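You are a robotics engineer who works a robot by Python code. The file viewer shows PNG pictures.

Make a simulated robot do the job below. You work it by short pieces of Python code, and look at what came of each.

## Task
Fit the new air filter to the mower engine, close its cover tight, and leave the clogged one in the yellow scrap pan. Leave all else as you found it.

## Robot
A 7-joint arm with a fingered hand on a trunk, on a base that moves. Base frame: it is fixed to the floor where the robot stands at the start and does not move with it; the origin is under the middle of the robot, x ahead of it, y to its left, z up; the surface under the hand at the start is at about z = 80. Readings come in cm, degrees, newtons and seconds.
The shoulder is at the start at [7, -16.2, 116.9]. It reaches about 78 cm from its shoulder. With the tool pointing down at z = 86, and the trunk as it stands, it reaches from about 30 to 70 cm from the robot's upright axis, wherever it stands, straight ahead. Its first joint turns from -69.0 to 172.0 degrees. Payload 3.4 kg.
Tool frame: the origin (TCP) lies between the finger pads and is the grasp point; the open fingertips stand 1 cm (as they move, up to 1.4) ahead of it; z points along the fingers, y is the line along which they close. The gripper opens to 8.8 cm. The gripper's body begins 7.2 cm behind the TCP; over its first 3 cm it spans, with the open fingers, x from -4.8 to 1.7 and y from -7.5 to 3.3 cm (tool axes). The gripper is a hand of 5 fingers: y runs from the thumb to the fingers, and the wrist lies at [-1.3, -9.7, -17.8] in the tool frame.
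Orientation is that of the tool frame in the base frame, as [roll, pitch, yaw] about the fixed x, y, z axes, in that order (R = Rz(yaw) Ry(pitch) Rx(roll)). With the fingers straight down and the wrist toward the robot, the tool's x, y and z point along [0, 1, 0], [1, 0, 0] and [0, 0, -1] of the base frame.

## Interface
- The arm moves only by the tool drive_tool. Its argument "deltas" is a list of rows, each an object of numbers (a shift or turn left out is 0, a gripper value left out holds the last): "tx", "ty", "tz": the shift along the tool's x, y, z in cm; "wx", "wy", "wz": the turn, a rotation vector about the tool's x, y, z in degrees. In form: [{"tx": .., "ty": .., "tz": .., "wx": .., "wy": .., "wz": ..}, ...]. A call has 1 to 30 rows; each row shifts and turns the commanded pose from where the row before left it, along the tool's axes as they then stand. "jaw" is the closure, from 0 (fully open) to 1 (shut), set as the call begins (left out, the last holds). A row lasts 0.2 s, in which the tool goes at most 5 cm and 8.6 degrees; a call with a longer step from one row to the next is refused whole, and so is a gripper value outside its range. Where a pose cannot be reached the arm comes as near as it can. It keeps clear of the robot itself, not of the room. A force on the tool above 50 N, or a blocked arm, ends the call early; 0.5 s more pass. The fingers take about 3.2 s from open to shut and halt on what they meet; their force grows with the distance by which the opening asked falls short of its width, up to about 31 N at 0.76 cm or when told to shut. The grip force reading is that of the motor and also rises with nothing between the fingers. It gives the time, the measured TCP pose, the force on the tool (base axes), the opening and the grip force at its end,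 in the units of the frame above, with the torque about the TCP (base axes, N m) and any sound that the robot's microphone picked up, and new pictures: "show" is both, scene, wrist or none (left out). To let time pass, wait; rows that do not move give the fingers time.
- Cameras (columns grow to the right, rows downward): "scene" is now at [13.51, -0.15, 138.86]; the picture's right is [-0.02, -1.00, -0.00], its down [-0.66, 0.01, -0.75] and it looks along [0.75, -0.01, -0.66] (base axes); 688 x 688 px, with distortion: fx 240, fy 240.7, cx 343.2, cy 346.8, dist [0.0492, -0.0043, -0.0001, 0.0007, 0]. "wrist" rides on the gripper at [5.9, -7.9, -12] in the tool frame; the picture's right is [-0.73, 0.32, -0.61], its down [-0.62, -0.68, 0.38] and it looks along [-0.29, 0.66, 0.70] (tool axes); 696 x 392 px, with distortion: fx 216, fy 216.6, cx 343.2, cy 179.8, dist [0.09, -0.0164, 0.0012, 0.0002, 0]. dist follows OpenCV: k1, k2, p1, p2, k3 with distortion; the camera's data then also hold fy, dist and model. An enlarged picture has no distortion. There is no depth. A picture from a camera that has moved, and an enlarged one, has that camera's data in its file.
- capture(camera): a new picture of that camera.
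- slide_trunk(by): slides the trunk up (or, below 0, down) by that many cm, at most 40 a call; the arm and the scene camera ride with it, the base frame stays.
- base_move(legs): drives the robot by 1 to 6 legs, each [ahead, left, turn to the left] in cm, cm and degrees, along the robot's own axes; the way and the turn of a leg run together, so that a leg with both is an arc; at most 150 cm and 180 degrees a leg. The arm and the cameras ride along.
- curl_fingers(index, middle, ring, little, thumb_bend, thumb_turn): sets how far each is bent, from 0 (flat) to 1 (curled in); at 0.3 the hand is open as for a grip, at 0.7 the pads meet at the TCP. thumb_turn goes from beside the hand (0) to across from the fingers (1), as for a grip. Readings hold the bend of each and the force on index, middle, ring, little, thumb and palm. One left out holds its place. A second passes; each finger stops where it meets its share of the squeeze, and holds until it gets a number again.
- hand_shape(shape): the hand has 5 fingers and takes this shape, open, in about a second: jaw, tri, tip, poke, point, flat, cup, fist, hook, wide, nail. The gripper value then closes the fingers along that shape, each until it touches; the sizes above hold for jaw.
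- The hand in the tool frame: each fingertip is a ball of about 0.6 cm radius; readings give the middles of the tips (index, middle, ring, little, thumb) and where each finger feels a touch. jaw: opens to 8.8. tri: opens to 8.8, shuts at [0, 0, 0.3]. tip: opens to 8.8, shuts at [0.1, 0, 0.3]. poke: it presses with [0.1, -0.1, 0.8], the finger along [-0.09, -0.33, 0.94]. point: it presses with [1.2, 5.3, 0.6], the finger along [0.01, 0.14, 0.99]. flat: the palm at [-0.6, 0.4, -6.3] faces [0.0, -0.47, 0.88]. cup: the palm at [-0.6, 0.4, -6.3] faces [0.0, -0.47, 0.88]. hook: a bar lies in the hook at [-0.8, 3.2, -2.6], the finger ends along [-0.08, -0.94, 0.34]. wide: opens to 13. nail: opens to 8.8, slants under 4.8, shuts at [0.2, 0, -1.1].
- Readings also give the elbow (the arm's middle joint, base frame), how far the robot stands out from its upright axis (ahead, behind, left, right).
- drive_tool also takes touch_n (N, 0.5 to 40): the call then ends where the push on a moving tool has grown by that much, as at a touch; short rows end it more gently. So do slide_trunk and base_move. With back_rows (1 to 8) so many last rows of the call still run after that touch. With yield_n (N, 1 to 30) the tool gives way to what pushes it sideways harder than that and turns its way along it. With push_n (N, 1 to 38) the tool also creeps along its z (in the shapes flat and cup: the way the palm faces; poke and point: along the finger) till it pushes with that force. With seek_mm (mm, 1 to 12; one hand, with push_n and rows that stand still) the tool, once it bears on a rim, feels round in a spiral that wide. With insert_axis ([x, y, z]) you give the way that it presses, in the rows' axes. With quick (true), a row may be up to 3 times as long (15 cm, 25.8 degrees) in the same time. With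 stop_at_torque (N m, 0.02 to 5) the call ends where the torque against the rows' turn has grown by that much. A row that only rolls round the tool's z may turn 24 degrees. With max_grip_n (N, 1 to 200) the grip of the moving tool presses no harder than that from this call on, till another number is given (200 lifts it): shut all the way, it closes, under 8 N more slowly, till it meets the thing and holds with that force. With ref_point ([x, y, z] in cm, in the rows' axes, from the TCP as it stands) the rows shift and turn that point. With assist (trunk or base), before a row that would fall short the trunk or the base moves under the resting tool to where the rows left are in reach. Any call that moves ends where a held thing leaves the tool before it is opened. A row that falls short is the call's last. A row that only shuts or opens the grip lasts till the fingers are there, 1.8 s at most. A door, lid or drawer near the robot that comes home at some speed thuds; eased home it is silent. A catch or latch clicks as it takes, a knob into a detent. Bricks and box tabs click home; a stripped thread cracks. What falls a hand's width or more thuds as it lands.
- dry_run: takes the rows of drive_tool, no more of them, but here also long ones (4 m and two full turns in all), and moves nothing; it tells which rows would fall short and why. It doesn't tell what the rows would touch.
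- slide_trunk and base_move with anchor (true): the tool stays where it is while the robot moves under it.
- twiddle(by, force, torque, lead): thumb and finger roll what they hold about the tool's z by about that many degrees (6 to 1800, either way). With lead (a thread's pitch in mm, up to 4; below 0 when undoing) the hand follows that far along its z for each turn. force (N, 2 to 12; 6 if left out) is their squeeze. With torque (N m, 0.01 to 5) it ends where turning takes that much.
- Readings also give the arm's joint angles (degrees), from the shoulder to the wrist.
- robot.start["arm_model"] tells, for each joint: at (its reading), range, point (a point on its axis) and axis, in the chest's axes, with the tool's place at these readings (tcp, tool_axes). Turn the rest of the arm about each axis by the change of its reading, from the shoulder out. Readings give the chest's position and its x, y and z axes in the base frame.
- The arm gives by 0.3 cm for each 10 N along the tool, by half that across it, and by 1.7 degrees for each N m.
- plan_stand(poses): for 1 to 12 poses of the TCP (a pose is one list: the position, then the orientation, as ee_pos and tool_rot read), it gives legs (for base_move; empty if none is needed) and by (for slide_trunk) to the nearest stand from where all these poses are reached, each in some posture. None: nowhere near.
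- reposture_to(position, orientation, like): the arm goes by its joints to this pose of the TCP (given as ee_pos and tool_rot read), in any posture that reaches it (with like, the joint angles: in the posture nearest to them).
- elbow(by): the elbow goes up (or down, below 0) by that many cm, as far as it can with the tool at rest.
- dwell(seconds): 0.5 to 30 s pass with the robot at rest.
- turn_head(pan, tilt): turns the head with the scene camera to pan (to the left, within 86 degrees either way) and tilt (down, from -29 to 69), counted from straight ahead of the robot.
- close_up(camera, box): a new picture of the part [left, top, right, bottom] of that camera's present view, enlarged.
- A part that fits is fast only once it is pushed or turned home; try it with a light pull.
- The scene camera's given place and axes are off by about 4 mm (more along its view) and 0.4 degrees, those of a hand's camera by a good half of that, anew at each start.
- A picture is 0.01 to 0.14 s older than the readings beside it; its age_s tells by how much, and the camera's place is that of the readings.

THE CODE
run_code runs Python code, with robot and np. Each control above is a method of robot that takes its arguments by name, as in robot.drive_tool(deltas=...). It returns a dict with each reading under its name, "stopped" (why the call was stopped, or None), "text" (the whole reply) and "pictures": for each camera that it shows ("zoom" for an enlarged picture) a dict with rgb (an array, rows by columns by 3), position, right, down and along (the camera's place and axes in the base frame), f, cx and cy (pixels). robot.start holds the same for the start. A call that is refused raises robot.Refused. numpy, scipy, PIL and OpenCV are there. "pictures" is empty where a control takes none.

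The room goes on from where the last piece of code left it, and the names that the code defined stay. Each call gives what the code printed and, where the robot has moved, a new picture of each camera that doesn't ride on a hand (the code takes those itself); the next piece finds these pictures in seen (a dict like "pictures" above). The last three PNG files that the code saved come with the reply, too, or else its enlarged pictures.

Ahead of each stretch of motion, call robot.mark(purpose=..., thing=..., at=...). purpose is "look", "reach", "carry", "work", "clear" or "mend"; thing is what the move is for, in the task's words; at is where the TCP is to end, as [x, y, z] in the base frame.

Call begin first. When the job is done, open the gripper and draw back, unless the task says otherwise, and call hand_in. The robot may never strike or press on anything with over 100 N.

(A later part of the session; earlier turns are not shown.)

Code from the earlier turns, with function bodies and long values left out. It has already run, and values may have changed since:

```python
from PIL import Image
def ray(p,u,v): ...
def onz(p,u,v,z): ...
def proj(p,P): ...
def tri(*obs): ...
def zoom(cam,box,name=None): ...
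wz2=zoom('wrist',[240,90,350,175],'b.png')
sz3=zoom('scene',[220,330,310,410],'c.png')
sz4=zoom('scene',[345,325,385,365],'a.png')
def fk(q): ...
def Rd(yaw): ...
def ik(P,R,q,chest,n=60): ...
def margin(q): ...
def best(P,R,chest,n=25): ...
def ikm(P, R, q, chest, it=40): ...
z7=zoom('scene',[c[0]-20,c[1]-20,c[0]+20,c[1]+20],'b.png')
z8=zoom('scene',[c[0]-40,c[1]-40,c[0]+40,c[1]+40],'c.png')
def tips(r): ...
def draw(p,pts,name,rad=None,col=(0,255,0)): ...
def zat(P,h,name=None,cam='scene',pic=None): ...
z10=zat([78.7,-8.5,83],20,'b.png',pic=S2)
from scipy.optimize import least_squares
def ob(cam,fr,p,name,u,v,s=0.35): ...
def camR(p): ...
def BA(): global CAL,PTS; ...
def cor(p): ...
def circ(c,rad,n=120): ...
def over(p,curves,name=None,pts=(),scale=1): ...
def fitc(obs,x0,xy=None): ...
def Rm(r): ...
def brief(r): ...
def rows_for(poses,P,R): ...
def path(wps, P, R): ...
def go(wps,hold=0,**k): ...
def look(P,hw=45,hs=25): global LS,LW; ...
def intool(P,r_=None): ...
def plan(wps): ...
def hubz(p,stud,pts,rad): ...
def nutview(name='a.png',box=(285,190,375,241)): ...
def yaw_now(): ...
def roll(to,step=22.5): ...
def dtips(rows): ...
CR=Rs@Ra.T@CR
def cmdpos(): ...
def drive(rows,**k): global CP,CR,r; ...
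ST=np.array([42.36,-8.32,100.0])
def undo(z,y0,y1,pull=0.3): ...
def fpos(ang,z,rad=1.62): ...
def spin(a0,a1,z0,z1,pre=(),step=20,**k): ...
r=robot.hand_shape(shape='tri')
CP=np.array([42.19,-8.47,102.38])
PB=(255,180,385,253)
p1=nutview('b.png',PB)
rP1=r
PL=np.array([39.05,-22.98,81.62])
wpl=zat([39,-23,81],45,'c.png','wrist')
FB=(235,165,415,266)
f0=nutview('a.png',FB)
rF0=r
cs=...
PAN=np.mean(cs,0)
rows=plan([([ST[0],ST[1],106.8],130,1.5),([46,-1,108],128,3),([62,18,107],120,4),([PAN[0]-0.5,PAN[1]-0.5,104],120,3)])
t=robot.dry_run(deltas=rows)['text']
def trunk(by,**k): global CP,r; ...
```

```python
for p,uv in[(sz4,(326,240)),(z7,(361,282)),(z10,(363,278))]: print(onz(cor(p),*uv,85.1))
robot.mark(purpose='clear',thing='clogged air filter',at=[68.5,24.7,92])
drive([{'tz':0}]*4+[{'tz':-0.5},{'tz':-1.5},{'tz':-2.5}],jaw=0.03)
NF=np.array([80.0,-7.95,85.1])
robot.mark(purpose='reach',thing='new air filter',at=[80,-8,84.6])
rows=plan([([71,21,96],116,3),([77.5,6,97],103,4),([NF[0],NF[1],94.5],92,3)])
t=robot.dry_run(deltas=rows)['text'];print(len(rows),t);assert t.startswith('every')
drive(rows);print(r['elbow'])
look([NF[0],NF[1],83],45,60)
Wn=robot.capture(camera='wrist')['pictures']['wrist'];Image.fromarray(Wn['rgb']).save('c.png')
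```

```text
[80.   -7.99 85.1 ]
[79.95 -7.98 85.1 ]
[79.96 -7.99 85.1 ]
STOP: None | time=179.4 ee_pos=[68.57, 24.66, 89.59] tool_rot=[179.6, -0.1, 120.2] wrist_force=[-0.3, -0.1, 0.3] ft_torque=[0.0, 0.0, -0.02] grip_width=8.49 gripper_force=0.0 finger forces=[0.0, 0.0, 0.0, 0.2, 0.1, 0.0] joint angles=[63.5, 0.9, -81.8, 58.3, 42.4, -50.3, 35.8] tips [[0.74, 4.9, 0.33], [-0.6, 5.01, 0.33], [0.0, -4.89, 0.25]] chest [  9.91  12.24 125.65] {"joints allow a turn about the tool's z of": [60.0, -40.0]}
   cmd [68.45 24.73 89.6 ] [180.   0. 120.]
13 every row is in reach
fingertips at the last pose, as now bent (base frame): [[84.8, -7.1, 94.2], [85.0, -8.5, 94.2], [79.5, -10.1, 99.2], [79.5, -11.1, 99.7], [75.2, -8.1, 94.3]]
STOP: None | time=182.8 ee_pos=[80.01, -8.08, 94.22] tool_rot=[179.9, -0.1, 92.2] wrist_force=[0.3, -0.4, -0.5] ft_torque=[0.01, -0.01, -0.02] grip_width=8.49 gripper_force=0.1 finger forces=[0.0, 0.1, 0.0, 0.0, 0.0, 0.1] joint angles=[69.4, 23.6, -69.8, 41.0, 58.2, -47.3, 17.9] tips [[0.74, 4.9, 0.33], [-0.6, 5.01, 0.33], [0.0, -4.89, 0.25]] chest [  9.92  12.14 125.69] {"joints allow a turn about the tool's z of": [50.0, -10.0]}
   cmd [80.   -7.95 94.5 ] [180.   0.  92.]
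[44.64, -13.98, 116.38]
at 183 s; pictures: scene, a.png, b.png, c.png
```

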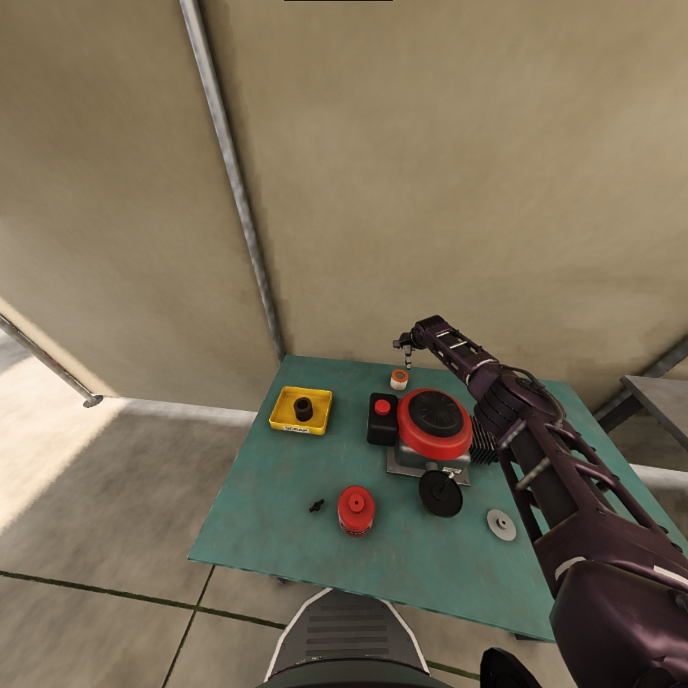

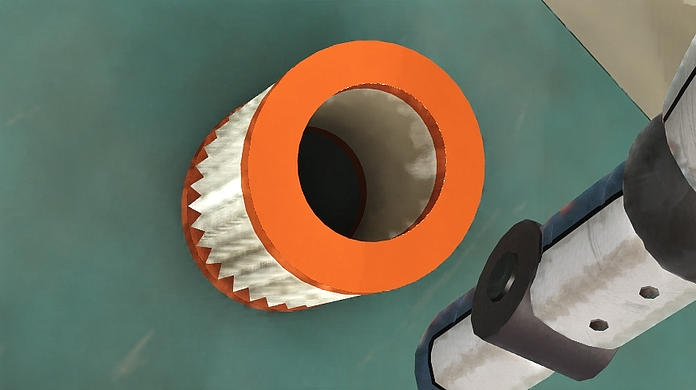

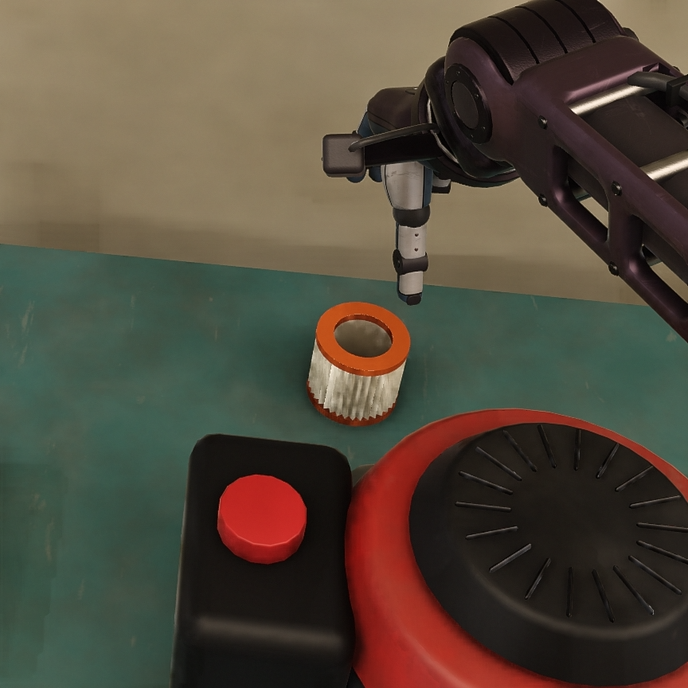

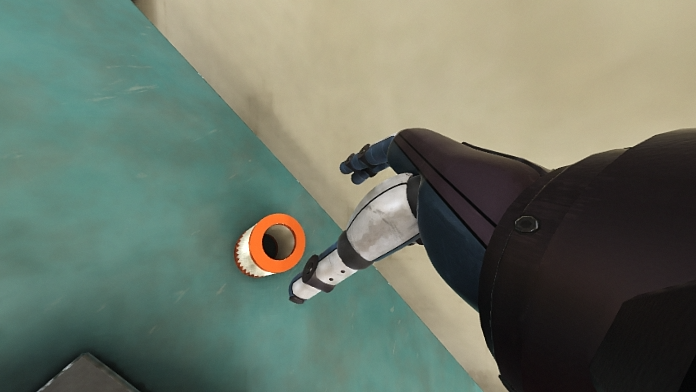

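```python
top=[(249,170),(262,110),(300,62),(365,41),(430,62),(472,110),(485,165),(470,225),(425,275),(355,294),(295,272),(260,225)]
ctr=tri((cor(LW),369,164),(cor(LS),363,333),(cor(z10),363,278));print(ctr)
def fitz(p,pts,z):
    p=cor(p);X=np.array([onz(p,*uv,z)[:2] for uv in pts])
    s=least_squares(lambda x:np.linalg.norm(X-x[:2],axis=1)-x[2],[*X.mean(0),2]);return s.x,np.abs(s.fun).max().round(3)
for z in(84.9,85.1,85.3): print(z,fitz(LW,top,z))
r=robot.elbow(by=5);brief(r);print(r['elbow']);CP=cmdpos();print(CP)
print((fk(np.array(r['joint angles']))[2]+np.array(r['chest position'])-[0,0,9.7]).round(1))
```

```text
(array([79.87, -7.85, 85.37]), [0.15, 0.09, 0.12])
84.9 (array([80.22, -7.9 ,  2.82]), np.float64(0.041))
85.1 (array([80.14, -7.85,  2.79]), np.float64(0.04))
85.3 (array([80.06, -7.8 ,  2.77]), np.float64(0.04))
STOP: None | time=184.2 ee_pos=[80.03, -8.09, 94.41] tool_rot=[-180.0, 0.0, 92.2] wrist_force=[0.1, -0.5, -0.1] ft_torque=[0.0, -0.03, -0.02] grip_width=8.49 gripper_force=0.0 finger forces=[0.1, 0.1, 0.0, 0.1, 0.0, 0.0] joint angles=[83.0, 23.2, -112.7, 40.6, 90.4, -33.2, 23.7] tips [[0.74, 4.9, 0.33], [-0.6, 5.01, 0.33], [0.0, -4.89, 0.25]] chest [  9.93  12.14 125.72] {}
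[45.64, -13.32, 121.14]
[80.01 -7.99 94.53]
[[ 16.9   2.7 116. ]
 [ 16.9  -4.  116. ]
 [ 25.4  -7.7 115. ]
 [ 46.  -13.7 111.3]
 [ 54.5 -14.2 109. ]
 [ 70.4  -9.7 102.6]
 [ 73.8  -9.6  98.2]]
at 184 s; pictures: scene
```

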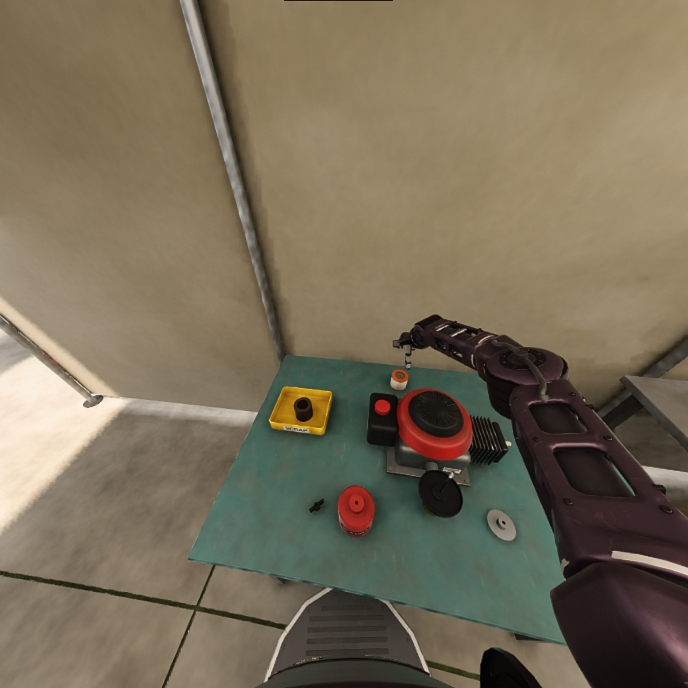

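```python
trunk(-9.65)
d=np.array([80.15,-7.87,84.72])-np.array(r['ee_pos']);print(d)
go([(CP+np.clip(d,-0.4,0.4),CR,0.3)],hold=9,jaw=1.0,max_grip_n=12);print(r['elbow'])
f3=nutview('a.png',FB)
```

```text
STOP: None | time=186.1 ee_pos=[80.04, -8.05, 84.74] tool_rot=[179.9, 0.1, 92.1] wrist_force=[0.3, -0.2, 0.9] ft_torque=[-0.01, 0.03, 0.02] grip_width=8.49 gripper_force=0.0 finger forces=[0.0, 0.0, 0.1, 0.0, 0.1, 0.0] joint angles=[83.8, 22.9, -115.1, 40.7, 92.5, -32.5, 23.8] tips [[0.74, 4.9, 0.33], [-0.6, 5.01, 0.33], [0.0, -4.89, 0.25]] chest [  9.87  12.17 115.99] {}
   cmd [79.99 -8.1  84.7 ] elbow [46.09, -13.11, 111.5]
[ 0.11  0.18 -0.02]
STOP: None | time=188.4 ee_pos=[80.16, -7.81, 84.63] tool_rot=[179.9, 0.1, 92.1] wrist_force=[-0.3, 0.1, -0.2] ft_torque=[0.0, -0.01, 0.03] grip_width=4.79 gripper_force=12.1 finger forces=[5.9, 5.8, 0.0, 0.0, 11.4, 0.1] joint angles=[83.4, 22.3, -114.8, 39.8, 92.8, -32.5, 23.2] tips [[0.7, 2.94, 0.39], [-0.68, 3.06, 0.29], [0.06, -3.1, 0.14]] chest [  9.89  12.17 115.99] {'mean force': [0.01, 0.02, 0.05], 'touch': [[0.58, 2.69, 0.34], [-0.68, 2.68, 0.34], None, None, [-0.1, -2.76, 0.11]], "joints allow a turn about the tool's z of": [40.0, 0.0]}
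   cmd [80.1  -7.92 84.68] [180.   0.  92.]
[46.04, -13.24, 111.44]
at 188 s; pictures: scene, a.png
```

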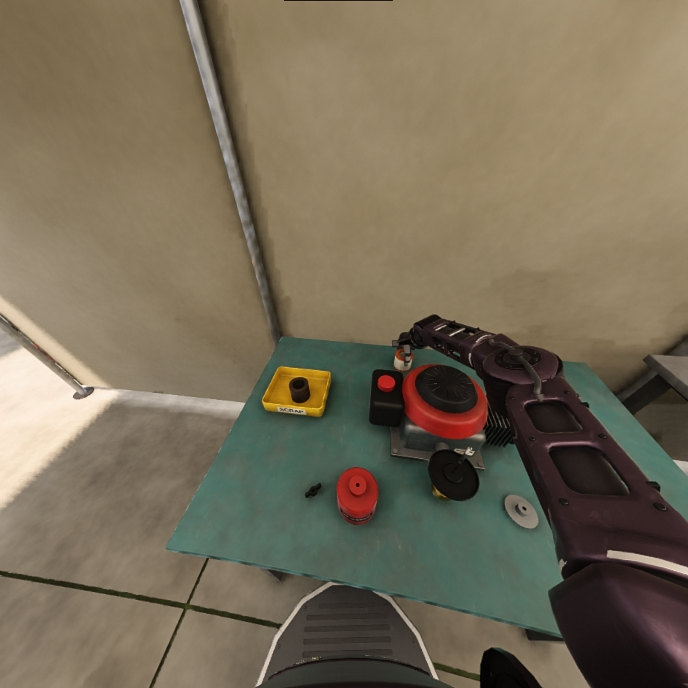

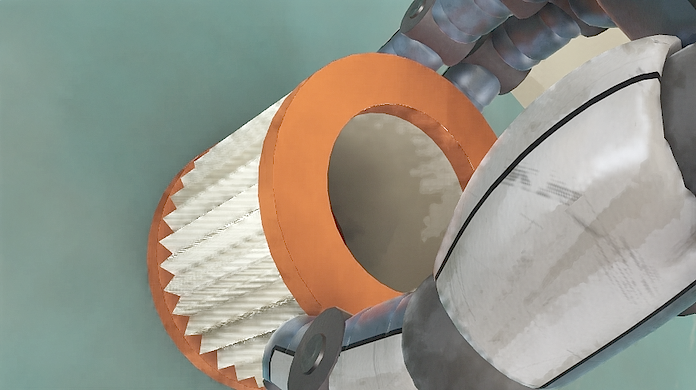

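```python
zseat=zat([ST[0],ST[1],92],36)
Image.fromarray((255*(zseat['rgb']/255.)**0.55).astype(np.uint8)).save('c.png')
robot.mark(purpose='carry',thing='new air filter',at=[42.4,-8.3,94.3])
trunk(26.7)
rows=plan([([66,-8,111],100,4.5),([48,-8.2,109],122,4),([ST[0],ST[1],107],130,2)])
t=robot.dry_run(deltas=rows)['text'];print(len(rows),t);assert t.startswith('every')
drive(rows)
f4=nutview('a.png',FB);zs2=zat([ST[0],ST[1],98],36,'b.png')
```

```text
STOP: None | time=192.1 ee_pos=[80.27, -7.87, 111.16] tool_rot=[179.9, 0.1, 92.1] wrist_force=[0.0, 0.0, -0.1] ft_torque=[0.03, 0.04, -0.02] grip_width=4.76 gripper_force=11.8 finger forces=[5.7, 6.0, 0.1, 0.0, 11.4, 0.1] joint angles=[83.6, 22.4, -115.0, 40.0, 92.9, -32.5, 23.3] tips [[0.7, 2.94, 0.39], [-0.68, 3.06, 0.29], [-0.1, -3.09, 0.22]] chest [  9.96  12.07 142.59] {'touch': [[0.55, 2.57, 0.31], [-0.57, 2.75, 0.29], None, None, [-0.2, -2.73, 0.16]]}
   cmd [ 80.22  -7.86 111.32] elbow [46.12, -13.09, 138.18]
12 every row is in reach
fingertips at the last pose, as now bent (base frame): [[44.2, -5.9, 106.6], [45.1, -6.9, 106.7], [43.4, -10.3, 112.4], [43.9, -11.1, 112.9], [40.0, -10.5, 106.7]]
STOP: None | time=195.8 ee_pos=[42.43, -8.16, 106.98] tool_rot=[179.9, -0.1, 130.3] wrist_force=[0.3, 0.1, -0.2] ft_torque=[-0.02, 0.01, 0.0] grip_width=4.79 gripper_force=12.1 finger forces=[5.7, 5.2, 0.0, 0.1, 10.8, 0.0] joint angles=[77.0, 79.3, -123.6, 132.5, 22.2, -28.8, 47.4] tips [[0.7, 2.94, 0.39], [-0.76, 3.08, 0.25], [0.01, -3.13, 0.32]] chest [  9.87  11.93 142.8 ] {'touch': [[0.53, 2.67, 0.42], [-0.69, 2.71, 0.32], None, None, [-0.08, -2.69, 0.28]], "joints allow a turn about the tool's z of": [50.0, -10.0]}
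   cmd [ 42.36  -8.32 107.  ] [180.   0. 130.]
at 196 s; pictures: scene, c.png, a.png, b.png
```

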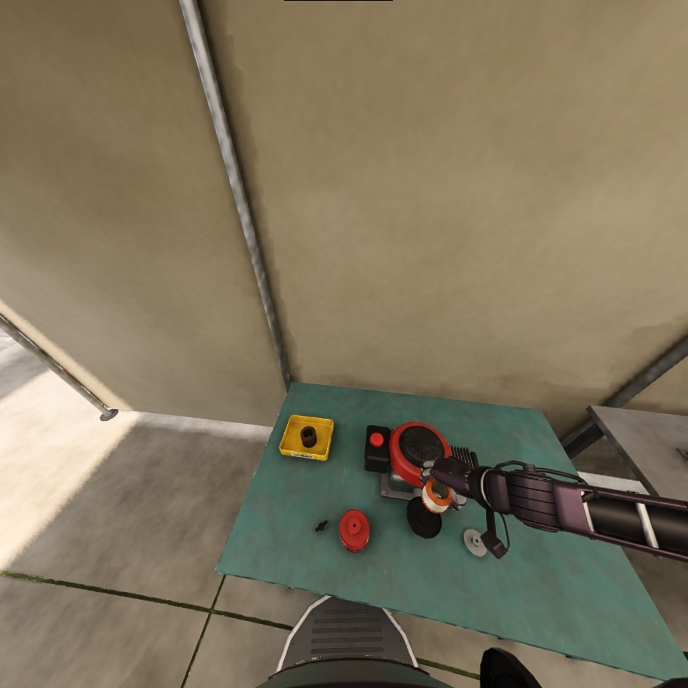

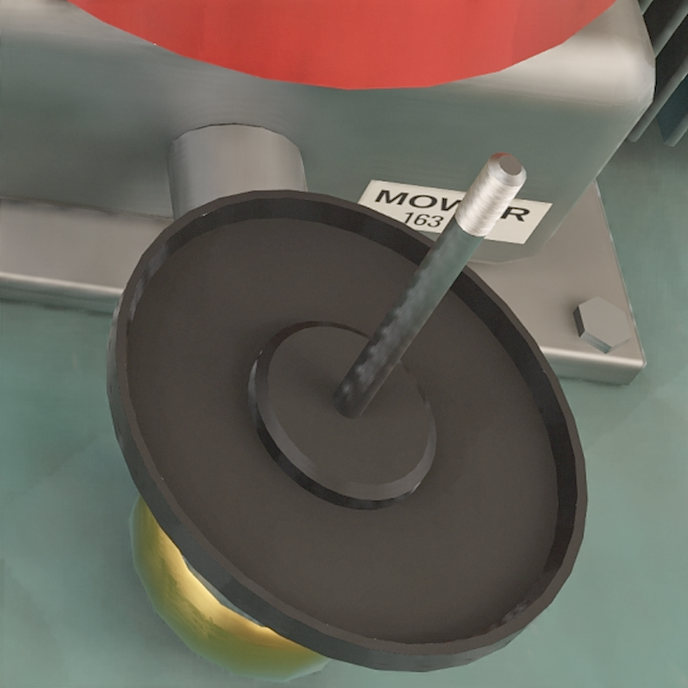

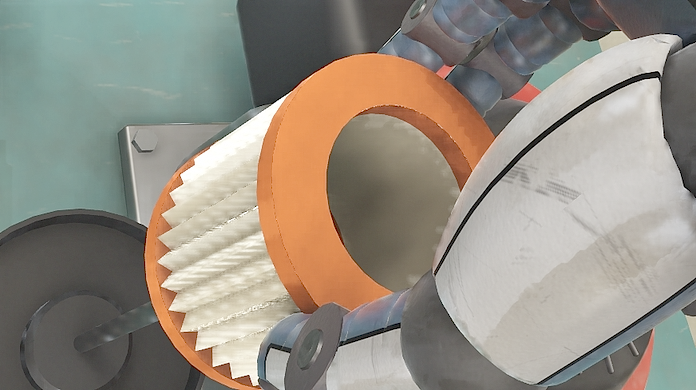

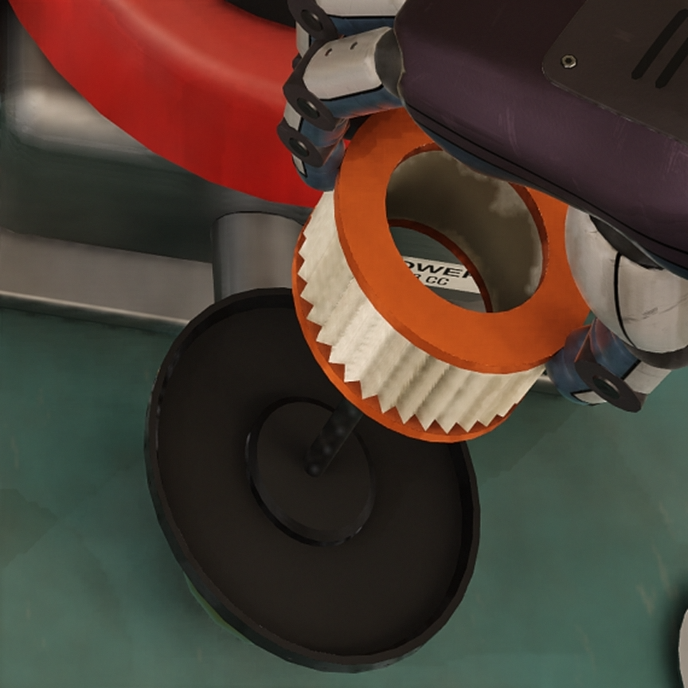

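```python
def fitr(p,pts,rad,z0):
    p=cor(p);X=np.array([onz(p,*uv,z0)[:2] for uv in pts])
    c0=np.array(r['ee_pos'][:2]) if np.linalg.norm(X.mean(0)-r['ee_pos'][:2])<5 else X.mean(0)
    s=least_squares(lambda x:[np.linalg.norm(onz(p,*uv,x[2])[:2]-x[:2])-rad for uv in pts],[*c0,z0]);return s.x,np.abs(s.fun).max().round(3)
def fitxy(p,pts,rad,z,c0):
    p=cor(p);X=np.array([onz(p,*uv,z)[:2] for uv in pts])
    s=least_squares(lambda x:np.linalg.norm(X-x,axis=1)-rad,c0[:2]);return np.r_[s.x,z],np.abs(s.fun).max().round(3)
tz=r['ee_pos'][2]
topn=[(271,190),(280,130),(310,80),(370,53),(420,62),(465,98),(492,140),(285,255),(310,298)]
botn=[(145,255),(152,210),(175,175),(195,157),(155,310),(185,358),(235,389)]
a=fitr(f4,topn,2.8,tz+0.5);print(a,intool(a[0]))
b=fitxy(f4,botn,2.8,a[0][2]-5.0,ST);print(b,intool(b[0]))
topo=[(254,195),(262,130),(295,80),(355,53),(405,62),(450,95),(478,130),(268,255),(293,295)]
boto=[(139,265),(146,220),(166,178),(150,320),(180,365),(215,389)]
a=fitr(f0,topo,2.8,94.8);print(a,intool(a[0],rF0))
b=fitxy(f0,boto,2.8,a[0][2]-5.0,ST);print(b,intool(b[0],rF0))
print('scene bottom',fitxy(zs2,[(292,285),(300,330),(330,382),(380,425),(440,442),(480,434),(510,412)],2.8,tz-4.55,ST))
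print('scene top',fitxy(zs2,[(340,200),(352,260),(395,325),(450,362),(500,374),(550,358),(350,150),(375,115)],2.8,tz+0.5,ST))
print('seat boss',fitz(zs2,[(247,460),(260,505),(295,536),(335,545),(365,527),(376,490),(262,415),(297,398)],90.0))
```

```text
(array([ 42.63,  -8.25, 107.28]), np.float64(0.085)) [-0.2  0.1 -0.3]
(array([ 42.5 ,  -8.27, 102.28]), np.float64(0.033)) [-0.14 -0.02  4.7 ]
(array([42.19, -8.36, 94.74]), np.float64(0.039)) [-0.01 -0.21 -0.39]
(array([42.22, -8.46, 89.74]), np.float64(0.03)) [-0.11 -0.26  4.61]
scene bottom (array([ 42.45,  -8.22, 102.43]), np.float64(0.04))
scene top (array([ 42.39,  -8.29, 107.48]), np.float64(0.065))
seat boss (array([42.29, -8.34,  1.72]), np.float64(0.043))
at 196 s; pictures: none, as the robot has not moved
```

```python
go([([42.22,-8.45,104],130,1.0),([42.22,-8.45,97],130,1.4),([42.22,-8.45,95.4],130,0.6)])
f5=nutview('a.png',FB);zs3=zat([ST[0],ST[1],93],28,'b.png')
Image.fromarray(np.vstack([(255*(f0['rgb']/255.)**0.55).astype(np.uint8),(255*(f5['rgb']/255.)**0.55).astype(np.uint8)])).save('a.png')
```

```text
STOP: None | time=198.8 ee_pos=[42.14, -8.5, 95.37] tool_rot=[179.8, -0.1, 130.3] wrist_force=[0.4, 0.7, -0.4] ft_torque=[-0.01, 0.01, -0.02] grip_width=4.76 gripper_force=12.4 finger forces=[5.6, 6.1, 0.0, 0.0, 11.3, 0.1] joint angles=[47.5, 67.0, -109.0, 111.7, -8.0, -21.1, 70.2] tips [[0.7, 2.94, 0.39], [-0.71, 3.14, 0.24], [-0.03, -3.12, 0.29]] chest [  9.87  11.94 142.8 ] {'touch': [[0.61, 2.57, 0.43], [-0.57, 2.76, 0.27], None, None, [-0.04, -2.73, 0.31]], "joints allow a turn about the tool's z of": [60.0, -240.0]}
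   cmd [42.22 -8.45 95.4 ] [180.   0. 130.]
at 199 s; pictures: scene, b.png, a.png
```

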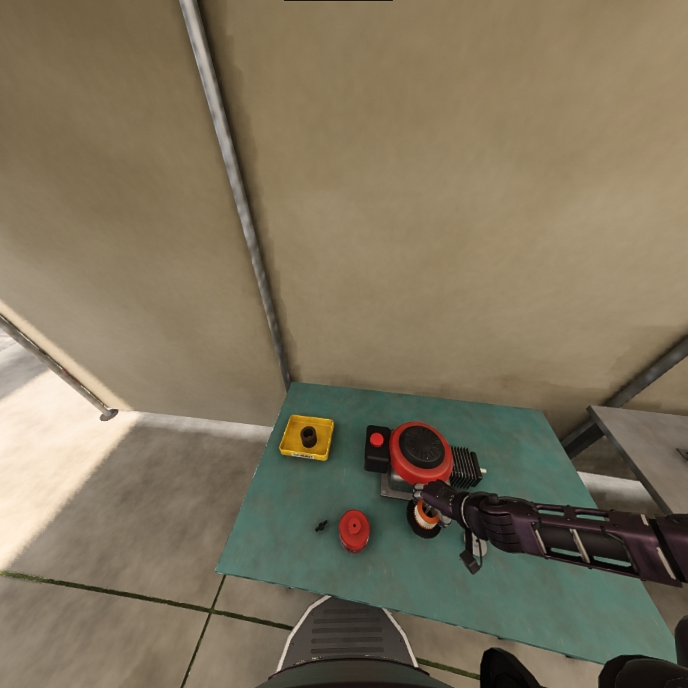

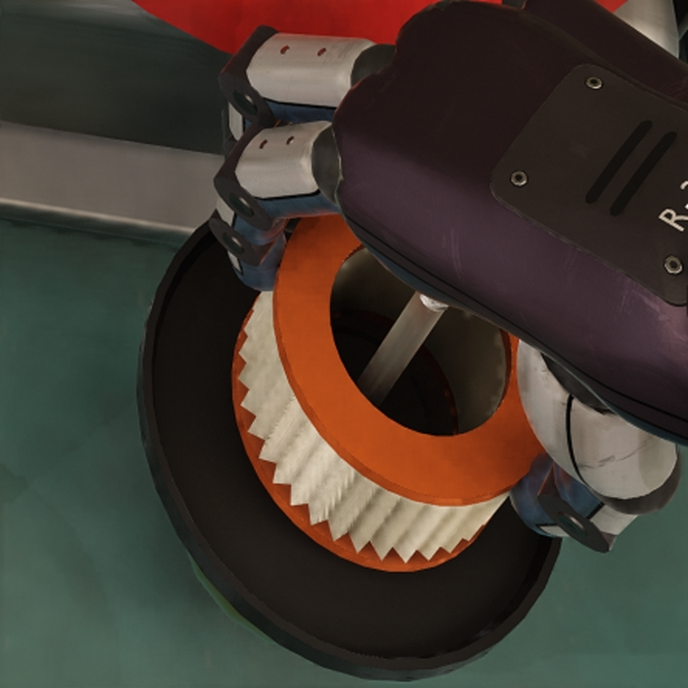

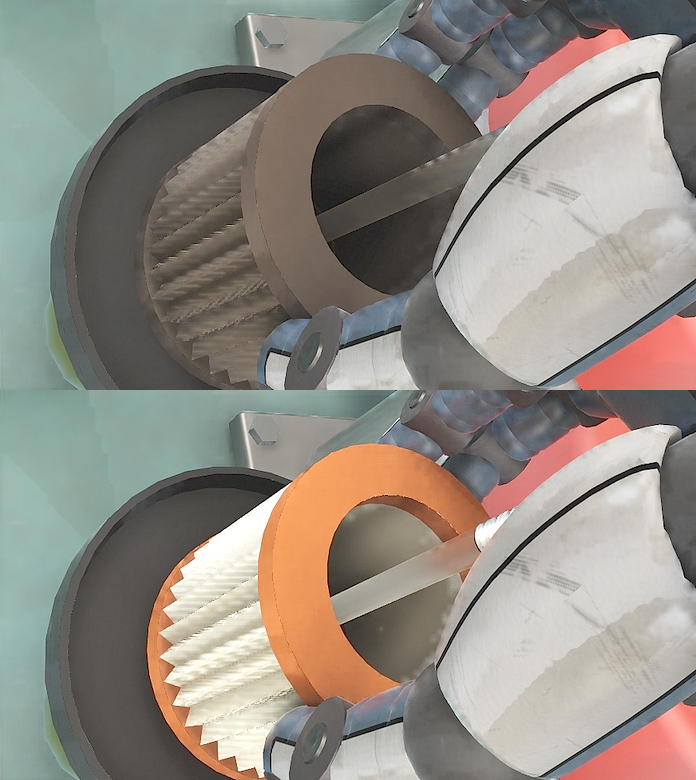

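```python
fb=fitxy(zs3,[(232,385),(243,443),(280,508),(340,560),(400,572),(445,561),(475,535),(240,335)],2.8,90.8,ST);print(fb)
rb=fitxy(zs3,[(143,360),(155,455),(205,555),(290,637),(385,664),(470,648),(540,590),(160,285)],4.38,90.66,ST);print(rb)
d=np.clip(rb[0]-fb[0],-0.2,0.2);d[2]=0;print(d)
robot.mark(purpose='work',thing='new air filter',at=[42.3,-8.4,94.3])
go([(CP+d*0.8+[0,0,-0.3],130,0.4),(CP+d*0.8+[0,0,-1.7],130,0.14)],touch_n=6)
f6=nutview('a.png',FB);zs4=zat([ST[0],ST[1],93],28,'b.png')
Image.fromarray(np.vstack([(255*(f0['rgb']/255.)**0.55).astype(np.uint8),(255*(f6['rgb']/255.)**0.55).astype(np.uint8)])).save('a.png')
```

```text
(array([42.26, -8.49, 90.8 ]), np.float64(0.053))
(array([42.29, -8.21, 90.66]), np.float64(0.087))
[0.04 0.2  0.  ]
STOP: stopped in row 10: the force on the tool changed by as much as was asked; the commanded pose now lies on the row's line, as far along as the tool got | time=201.3 ee_pos=[42.25, -8.34, 94.31] tool_rot=[179.8, -0.1, 130.3] wrist_force=[0.9, -0.6, 1.8] ft_torque=[0.01, 0.02, 0.01] grip_width=4.9 gripper_force=11.7 finger forces=[5.7, 6.1, 0.1, 0.0, 11.1, 0.0] joint angles=[45.0, 65.5, -107.3, 109.3, -9.7, -20.5, 71.3] tips [[0.75, 3.01, 0.33], [-0.71, 3.14, 0.24], [-0.03, -3.12, 0.29]] chest [  9.84  11.95 142.8 ] {'touch': [[0.58, 2.59, 0.27], [-0.6, 2.71, 0.29], None, None, [-0.07, -2.66, 0.26]], "joints allow a turn about the tool's z of": [70.0, -250.0], 'stopped in row 10': "the force on the tool changed by as much as was asked; the commanded pose now lies on the row's line, as far along as the tool got"}
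   cmd [42.23 -8.34 94.18] [180.   0. 130.]
at 201 s; pictures: scene, b.png, a.png
```

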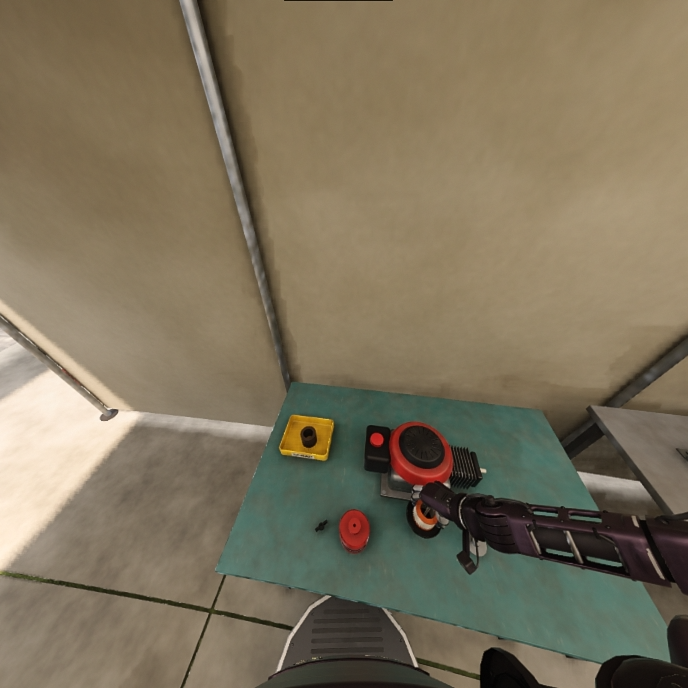

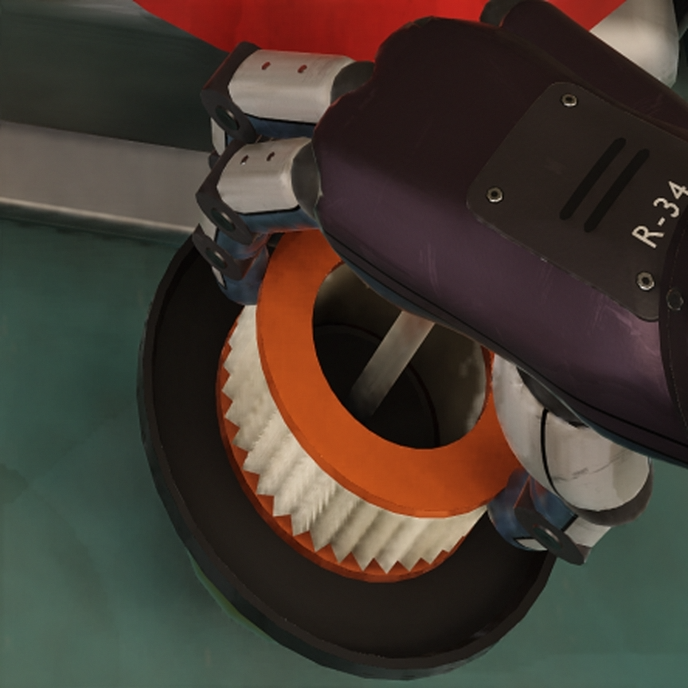

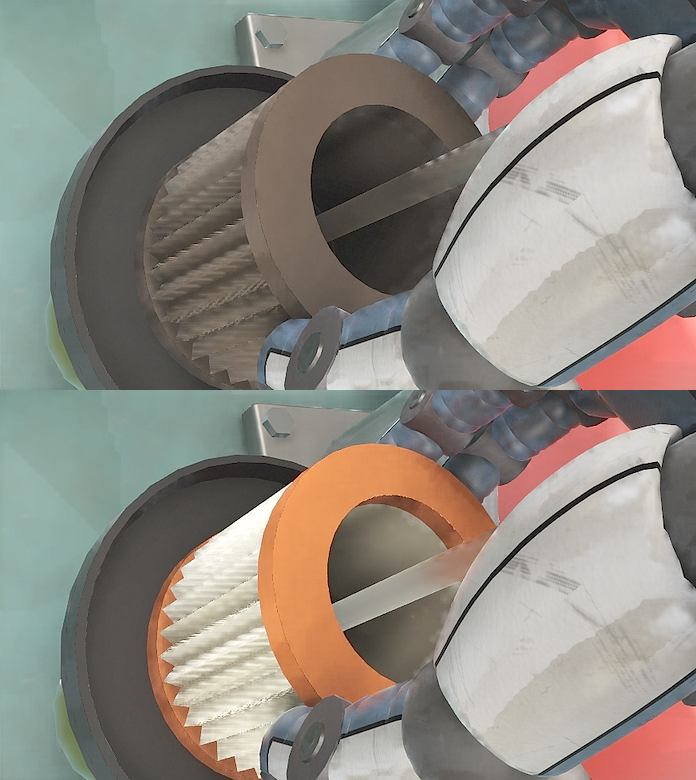

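```python
robot.mark(purpose='clear',thing='new air filter',at=[42.3,-8.4,102])
drive([{'tz':0}]*4+[{'tz':-0.6},{'tz':-1.5},{'tz':-2.5}],jaw=0.12)
pc=fitz(wpl,[(318,170),(328,133),(360,119),(400,140),(412,180),(402,212),(368,229),(332,210)],81.8);print(pc)
robot.mark(purpose='reach',thing='plate for the air filter',at=[39.1,-23,81.6])
rows=plan([([42.2,-8.6,102],130,3),([40.5,-17,101.5],120,3.2),([39.2,-22.3,93],115,3.2),([PL[0],PL[1],84.5],115,3),([PL[0],PL[1],81.62],115,1.0)])
t=robot.dry_run(deltas=rows)['text'];print(len(rows),t);assert t.startswith('every')
drive(rows,jaw=0.5)
p3=nutview('a.png',PB);zf3=zat([ST[0],ST[1],94],26,'b.png')
```

```text
STOP: None | time=203.8 ee_pos=[42.27, -8.3, 98.79] tool_rot=[179.8, 0.0, 130.3] wrist_force=[0.0, 0.7, -0.2] ft_torque=[-0.01, 0.03, 0.03] grip_width=7.87 gripper_force=0.1 finger forces=[0.1, 0.0, 0.0, 0.0, 0.1, 0.0] joint angles=[54.3, 70.7, -112.4, 118.6, 0.0, -23.5, 63.8] tips [[0.74, 4.44, 0.32], [-0.73, 4.4, 0.31], [-0.03, -4.62, 0.25]] chest [  9.82  11.95 142.8 ] {"joints allow a turn about the tool's z of": [60.0, -30.0]}
   cmd [42.23 -8.34 98.78] [180.   0. 130.]
(array([ 39.11, -23.04,   1.01]), np.float64(0.021))
15 every row is in reach
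fingertips at the last pose, as now bent (base frame): [[42.8, -20.3, 81.3], [43.4, -21.7, 81.3], [39.5, -25.1, 86.3], [39.8, -26.1, 86.8], [34.9, -24.9, 81.3]]
STOP: None | time=208.2 ee_pos=[39.1, -22.9, 81.66] tool_rot=[179.8, -0.2, 115.2] wrist_force=[0.2, 1.3, 0.0] ft_torque=[0.01, -0.02, -0.01] grip_width=4.34 gripper_force=0.1 finger forces=[0.1, 0.1, 0.0, 0.0, 0.0, 0.0] joint angles=[-4.1, 51.4, -46.4, 63.4, -24.0, 11.7, 67.8] tips [[0.72, 2.83, 0.32], [-0.69, 2.8, 0.25], [-0.04, -2.91, 0.29]] chest [  9.73  11.93 142.84] {"joints allow a turn about the tool's z of": [210.0, -70.0]}
   cmd [ 39.05 -22.98  81.62] [-180.    0.  115.]
at 208 s; pictures: scene, a.png, b.png
```

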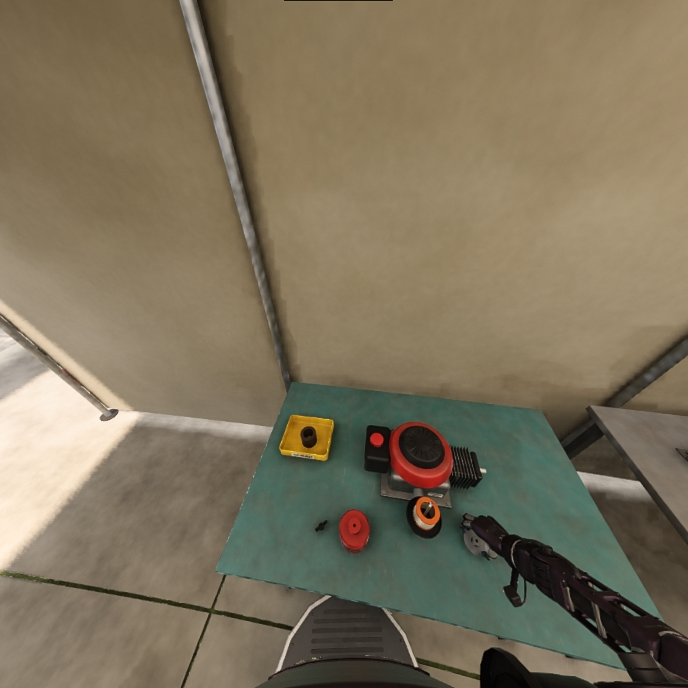

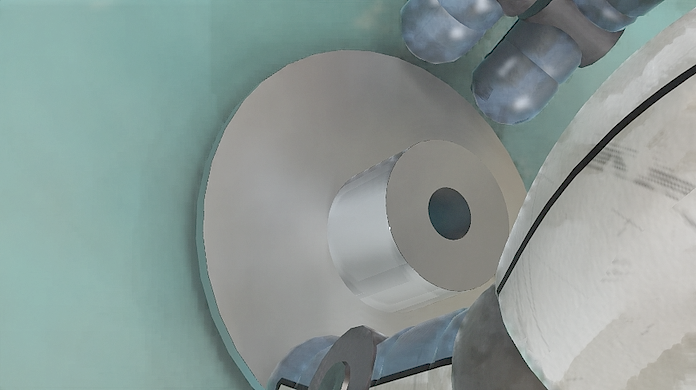

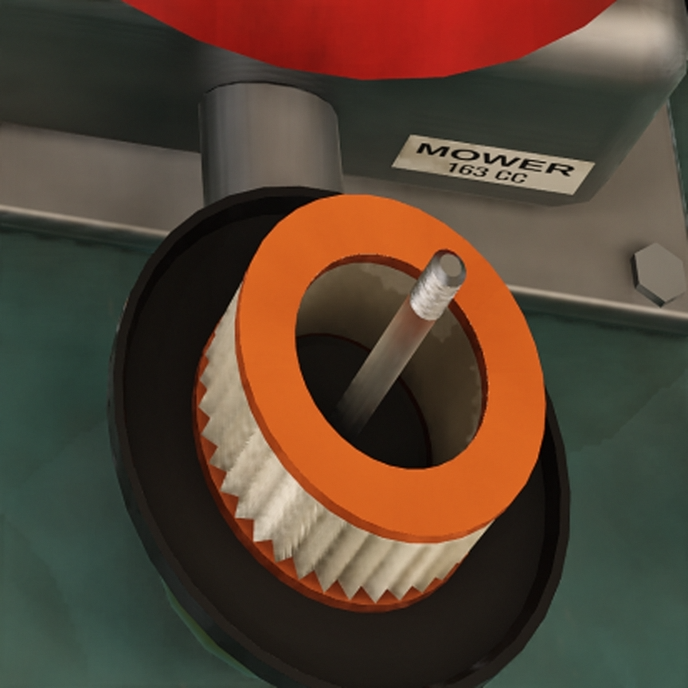

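```python
go([(CP+CR@np.array([-0.1,-0.05,0]),115,0.3)],hold=8,jaw=1.0,max_grip_n=10)
p4=nutview('a.png',PB)
robot.mark(purpose='carry',thing='plate for the air filter',at=[42.4,-8.3,96.15])
rows=plan([(CP+[0,0,2],115,1.0),([39.2,-22.5,92],118,3.2),([40,-19,101],135,3.2),([41.8,-11.5,103.5],158,2.8),([ST[0],ST[1],102.75],165,1.2)])
t=robot.dry_run(deltas=rows)['text'];print(len(rows),t);assert t.startswith('every')
drive(rows,hold=0) if False else drive(rows)
p5=nutview('b.png',PB);zp2=zat([ST[0],ST[1],96],30,'c.png')
def stack(ps,name): Image.fromarray(np.vstack([(255*(p['rgb']/255.)**0.55).astype(np.uint8) for p in ps])).save(name)
stack([p1,p5],'b.png')
```

```text
STOP: None | time=210.5 ee_pos=[39.12, -22.85, 81.55] tool_rot=[179.8, -0.1, 115.1] wrist_force=[-0.2, 0.2, -0.4] ft_torque=[0.04, -0.03, 0.02] grip_width=1.37 gripper_force=0.2 finger forces=[0.0, 0.0, 0.0, 0.0, 0.1, 0.0] joint angles=[-4.2, 51.4, -46.2, 63.1, -24.0, 12.0, 67.7] tips [[0.63, -0.17, 0.16], [-0.66, 1.61, 0.22], [0.09, -1.11, 0.04]] chest [  9.73  11.93 142.84] {'mean force': [0.03, 0.15, 0.36], "joints allow a turn about the tool's z of": [210.0, -70.0]}
   cmd [ 39.05 -23.09  81.62] [180.   0. 115.]
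15 every row is in reach
fingertips at the last pose, as now bent (base frame): [[41.7, -8.4, 102.6], [43.4, -7.0, 102.6], [44.2, -9.4, 107.9], [45.1, -9.7, 108.4], [42.0, -9.4, 102.7]]
STOP: None | time=214.5 ee_pos=[42.31, -8.35, 102.72] tool_rot=[179.7, -0.1, 165.2] wrist_force=[0.0, -0.1, -0.2] ft_torque=[0.0, 0.0, 0.02] grip_width=0.0 gripper_force=3.2 finger forces=[0.1, 0.0, 0.0, 0.1, 0.1, 0.0] joint angles=[81.1, 69.9, -131.0, 114.6, -77.5, 16.3, 124.9] tips [[0.76, 0.21, 0.25], [-0.72, 0.42, 0.28], [-0.14, -0.33, 0.28]] chest [  9.81  12.03 142.78] {"joints allow a turn about the tool's z of": [0.0, -200.0]}
   cmd [ 42.36  -8.32 102.75] [180.   0. 165.]
at 215 s; pictures: scene, a.png, c.png, b.png
```

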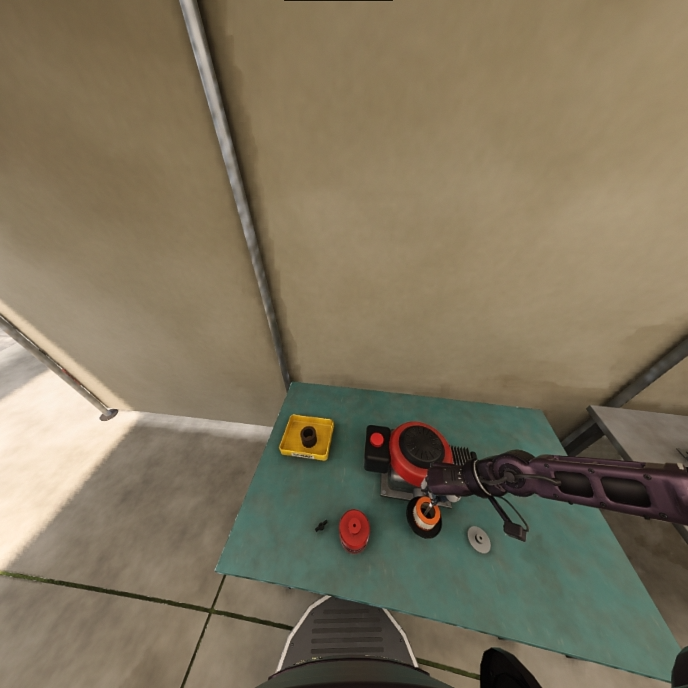

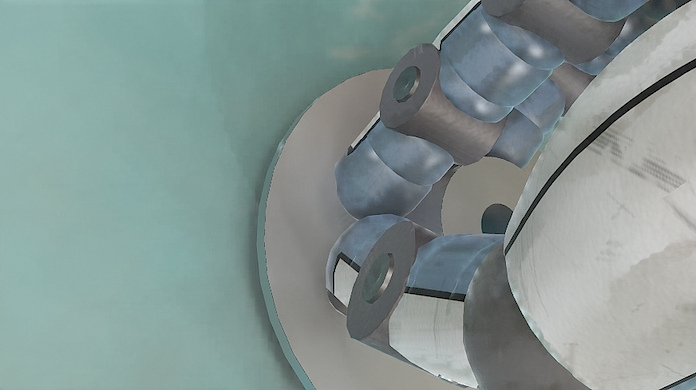

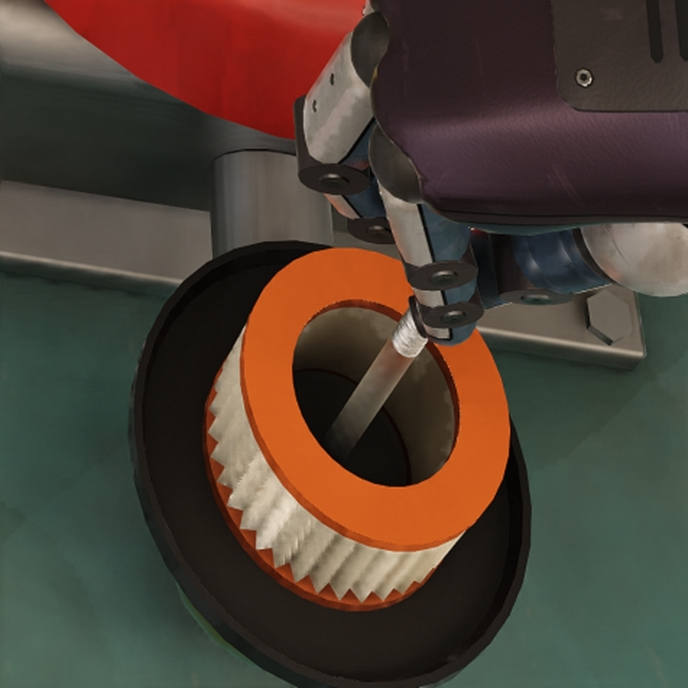

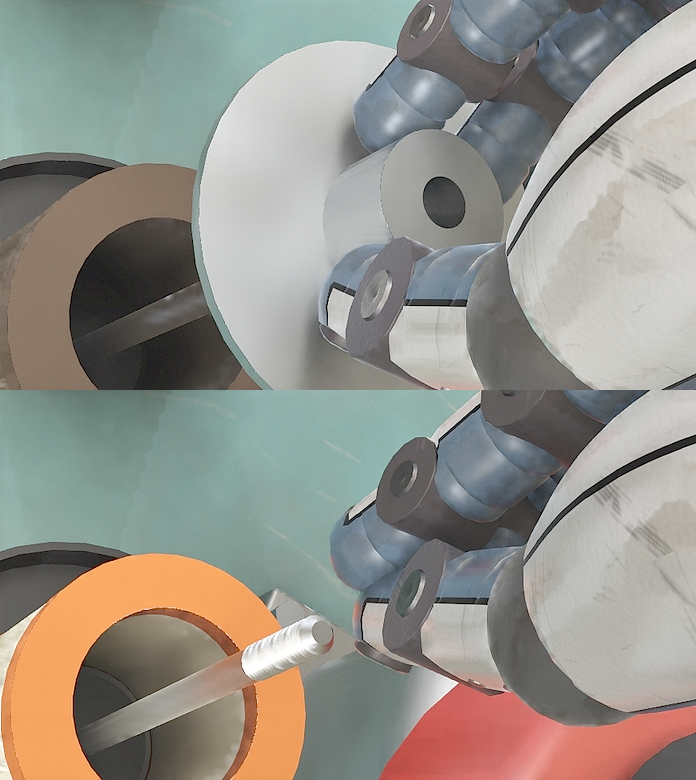

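```python
h=onz(cor(p4),499,228,81.8);print(h)
print('ref hole in tool',intool(onz(cor(p1),444,202,rP1['ee_pos'][2]+0.25),rP1))
robot.mark(purpose='mend',thing='plate for the air filter',at=[float(h[0]),float(h[1]),81.8])
G=h-Rd(115)@np.array([0,-0.12,0])
rows=plan([([41.8,-11.5,103.2],155,2.8),([40.3,-19,100],133,3.2),([G[0],G[1],92],117,3.2),([G[0],G[1],84.5],115,3),([G[0],G[1],81.8],115,0.9)])
t=robot.dry_run(deltas=rows)['text'];print(len(rows),t);assert t.startswith('every')
drive(rows,jaw=0.63)
p6=nutview('a.png',PB);zat([G[0],G[1],81],20,'b.png');
```

```text
[ 39.78 -23.76  81.8 ]
ref hole in tool [-0.12 -0.04 -0.25]
14 every row is in reach
fingertips at the last pose, as now bent (base frame): [[39.8, -23.0, 81.5], [40.6, -24.2, 81.5], [40.3, -25.9, 86.7], [40.7, -26.8, 87.2], [39.7, -23.9, 81.5]]
STOP: None | time=218.6 ee_pos=[39.88, -23.61, 81.6] tool_rot=[-180.0, -0.1, 115.3] wrist_force=[-0.4, -0.3, 1.0] ft_torque=[-0.02, -0.04, 0.01] grip_width=3.06 gripper_force=0.0 finger forces=[0.0, 0.0, 0.0, 0.1, 0.7, 0.0] joint angles=[-7.7, 47.0, -32.2, 60.9, -53.6, 18.0, 88.2] tips [[0.68, 2.19, 0.38], [-0.68, 2.18, 0.32], [0.0, -2.38, 0.36]] chest [  9.81  12.08 142.77] {'touch': [None, None, None, None, [0.32, -2.66, 0.99]], "joints allow a turn about the tool's z of": [200.0, -50.0]}
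   cmd [ 39.89 -23.71  81.8 ] [180.   0. 115.]
at 219 s; pictures: scene, a.png, b.png
```

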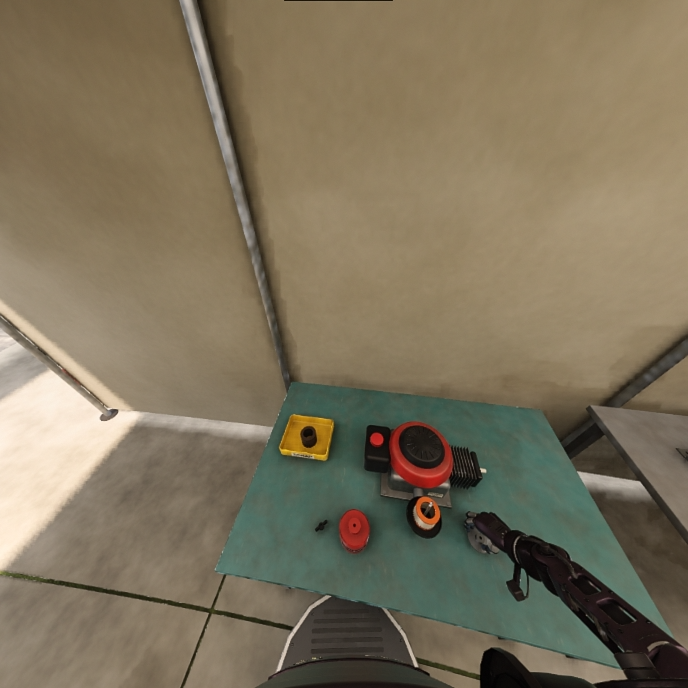

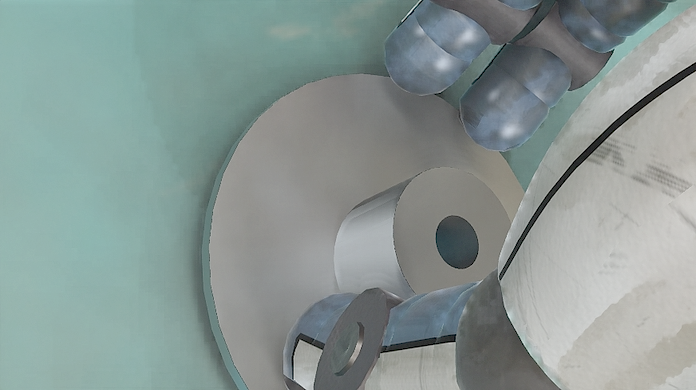

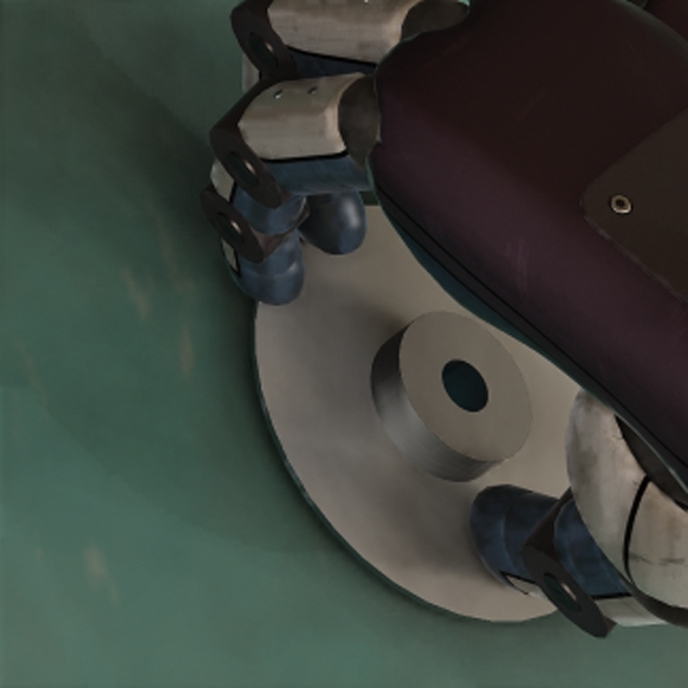

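```python
def toolpt(p,u,v,zt,r_=None):
    r_=r_ or r;o,d=ray(cor(p),u,v);R=Rm(r_);o=R.T@(o-np.array(r_['ee_pos']));d=R.T@d;return o+d*(zt-o[2])/d[2]
a=toolpt(p6,457,242,-0.33);ref=toolpt(p1,444,202,-0.25,rP1);print(a,ref,toolpt(p3,449,213,-0.3,dict(ee_pos=[39.1,-22.9,81.66],tool_rot=[179.8,-0.2,115.2])))
d=a-ref
drive([{'tz':-0.22},{'tx':float(d[0]/2),'ty':float(d[1]/2)},{'tx':float(d[0]/2),'ty':float(d[1]/2)}])
p7=nutview('a.png',PB)
```

```text
[-0.59 -0.45 -0.33] [-0.12 -0.04 -0.25] [-0.19 -0.05 -0.3 ]
STOP: None | time=219.9 ee_pos=[39.68, -24.26, 82.01] tool_rot=[-180.0, 0.0, 115.3] wrist_force=[-0.6, -1.3, 0.2] ft_torque=[0.02, 0.02, -0.01] grip_width=3.06 gripper_force=0.1 finger forces=[0.0, 0.0, 0.0, 0.0, 0.1, 0.1] joint angles=[-8.1, 47.7, -31.7, 61.0, -53.1, 18.6, 88.0] tips [[0.68, 2.19, 0.38], [-0.68, 2.18, 0.32], [0.0, -2.38, 0.36]] chest [  9.8   12.06 142.77] {"joints allow a turn about the tool's z of": [200.0, -50.0]}
   cmd [ 39.72 -24.31  82.02] [180.   0. 115.]
at 220 s; pictures: scene, a.png
```

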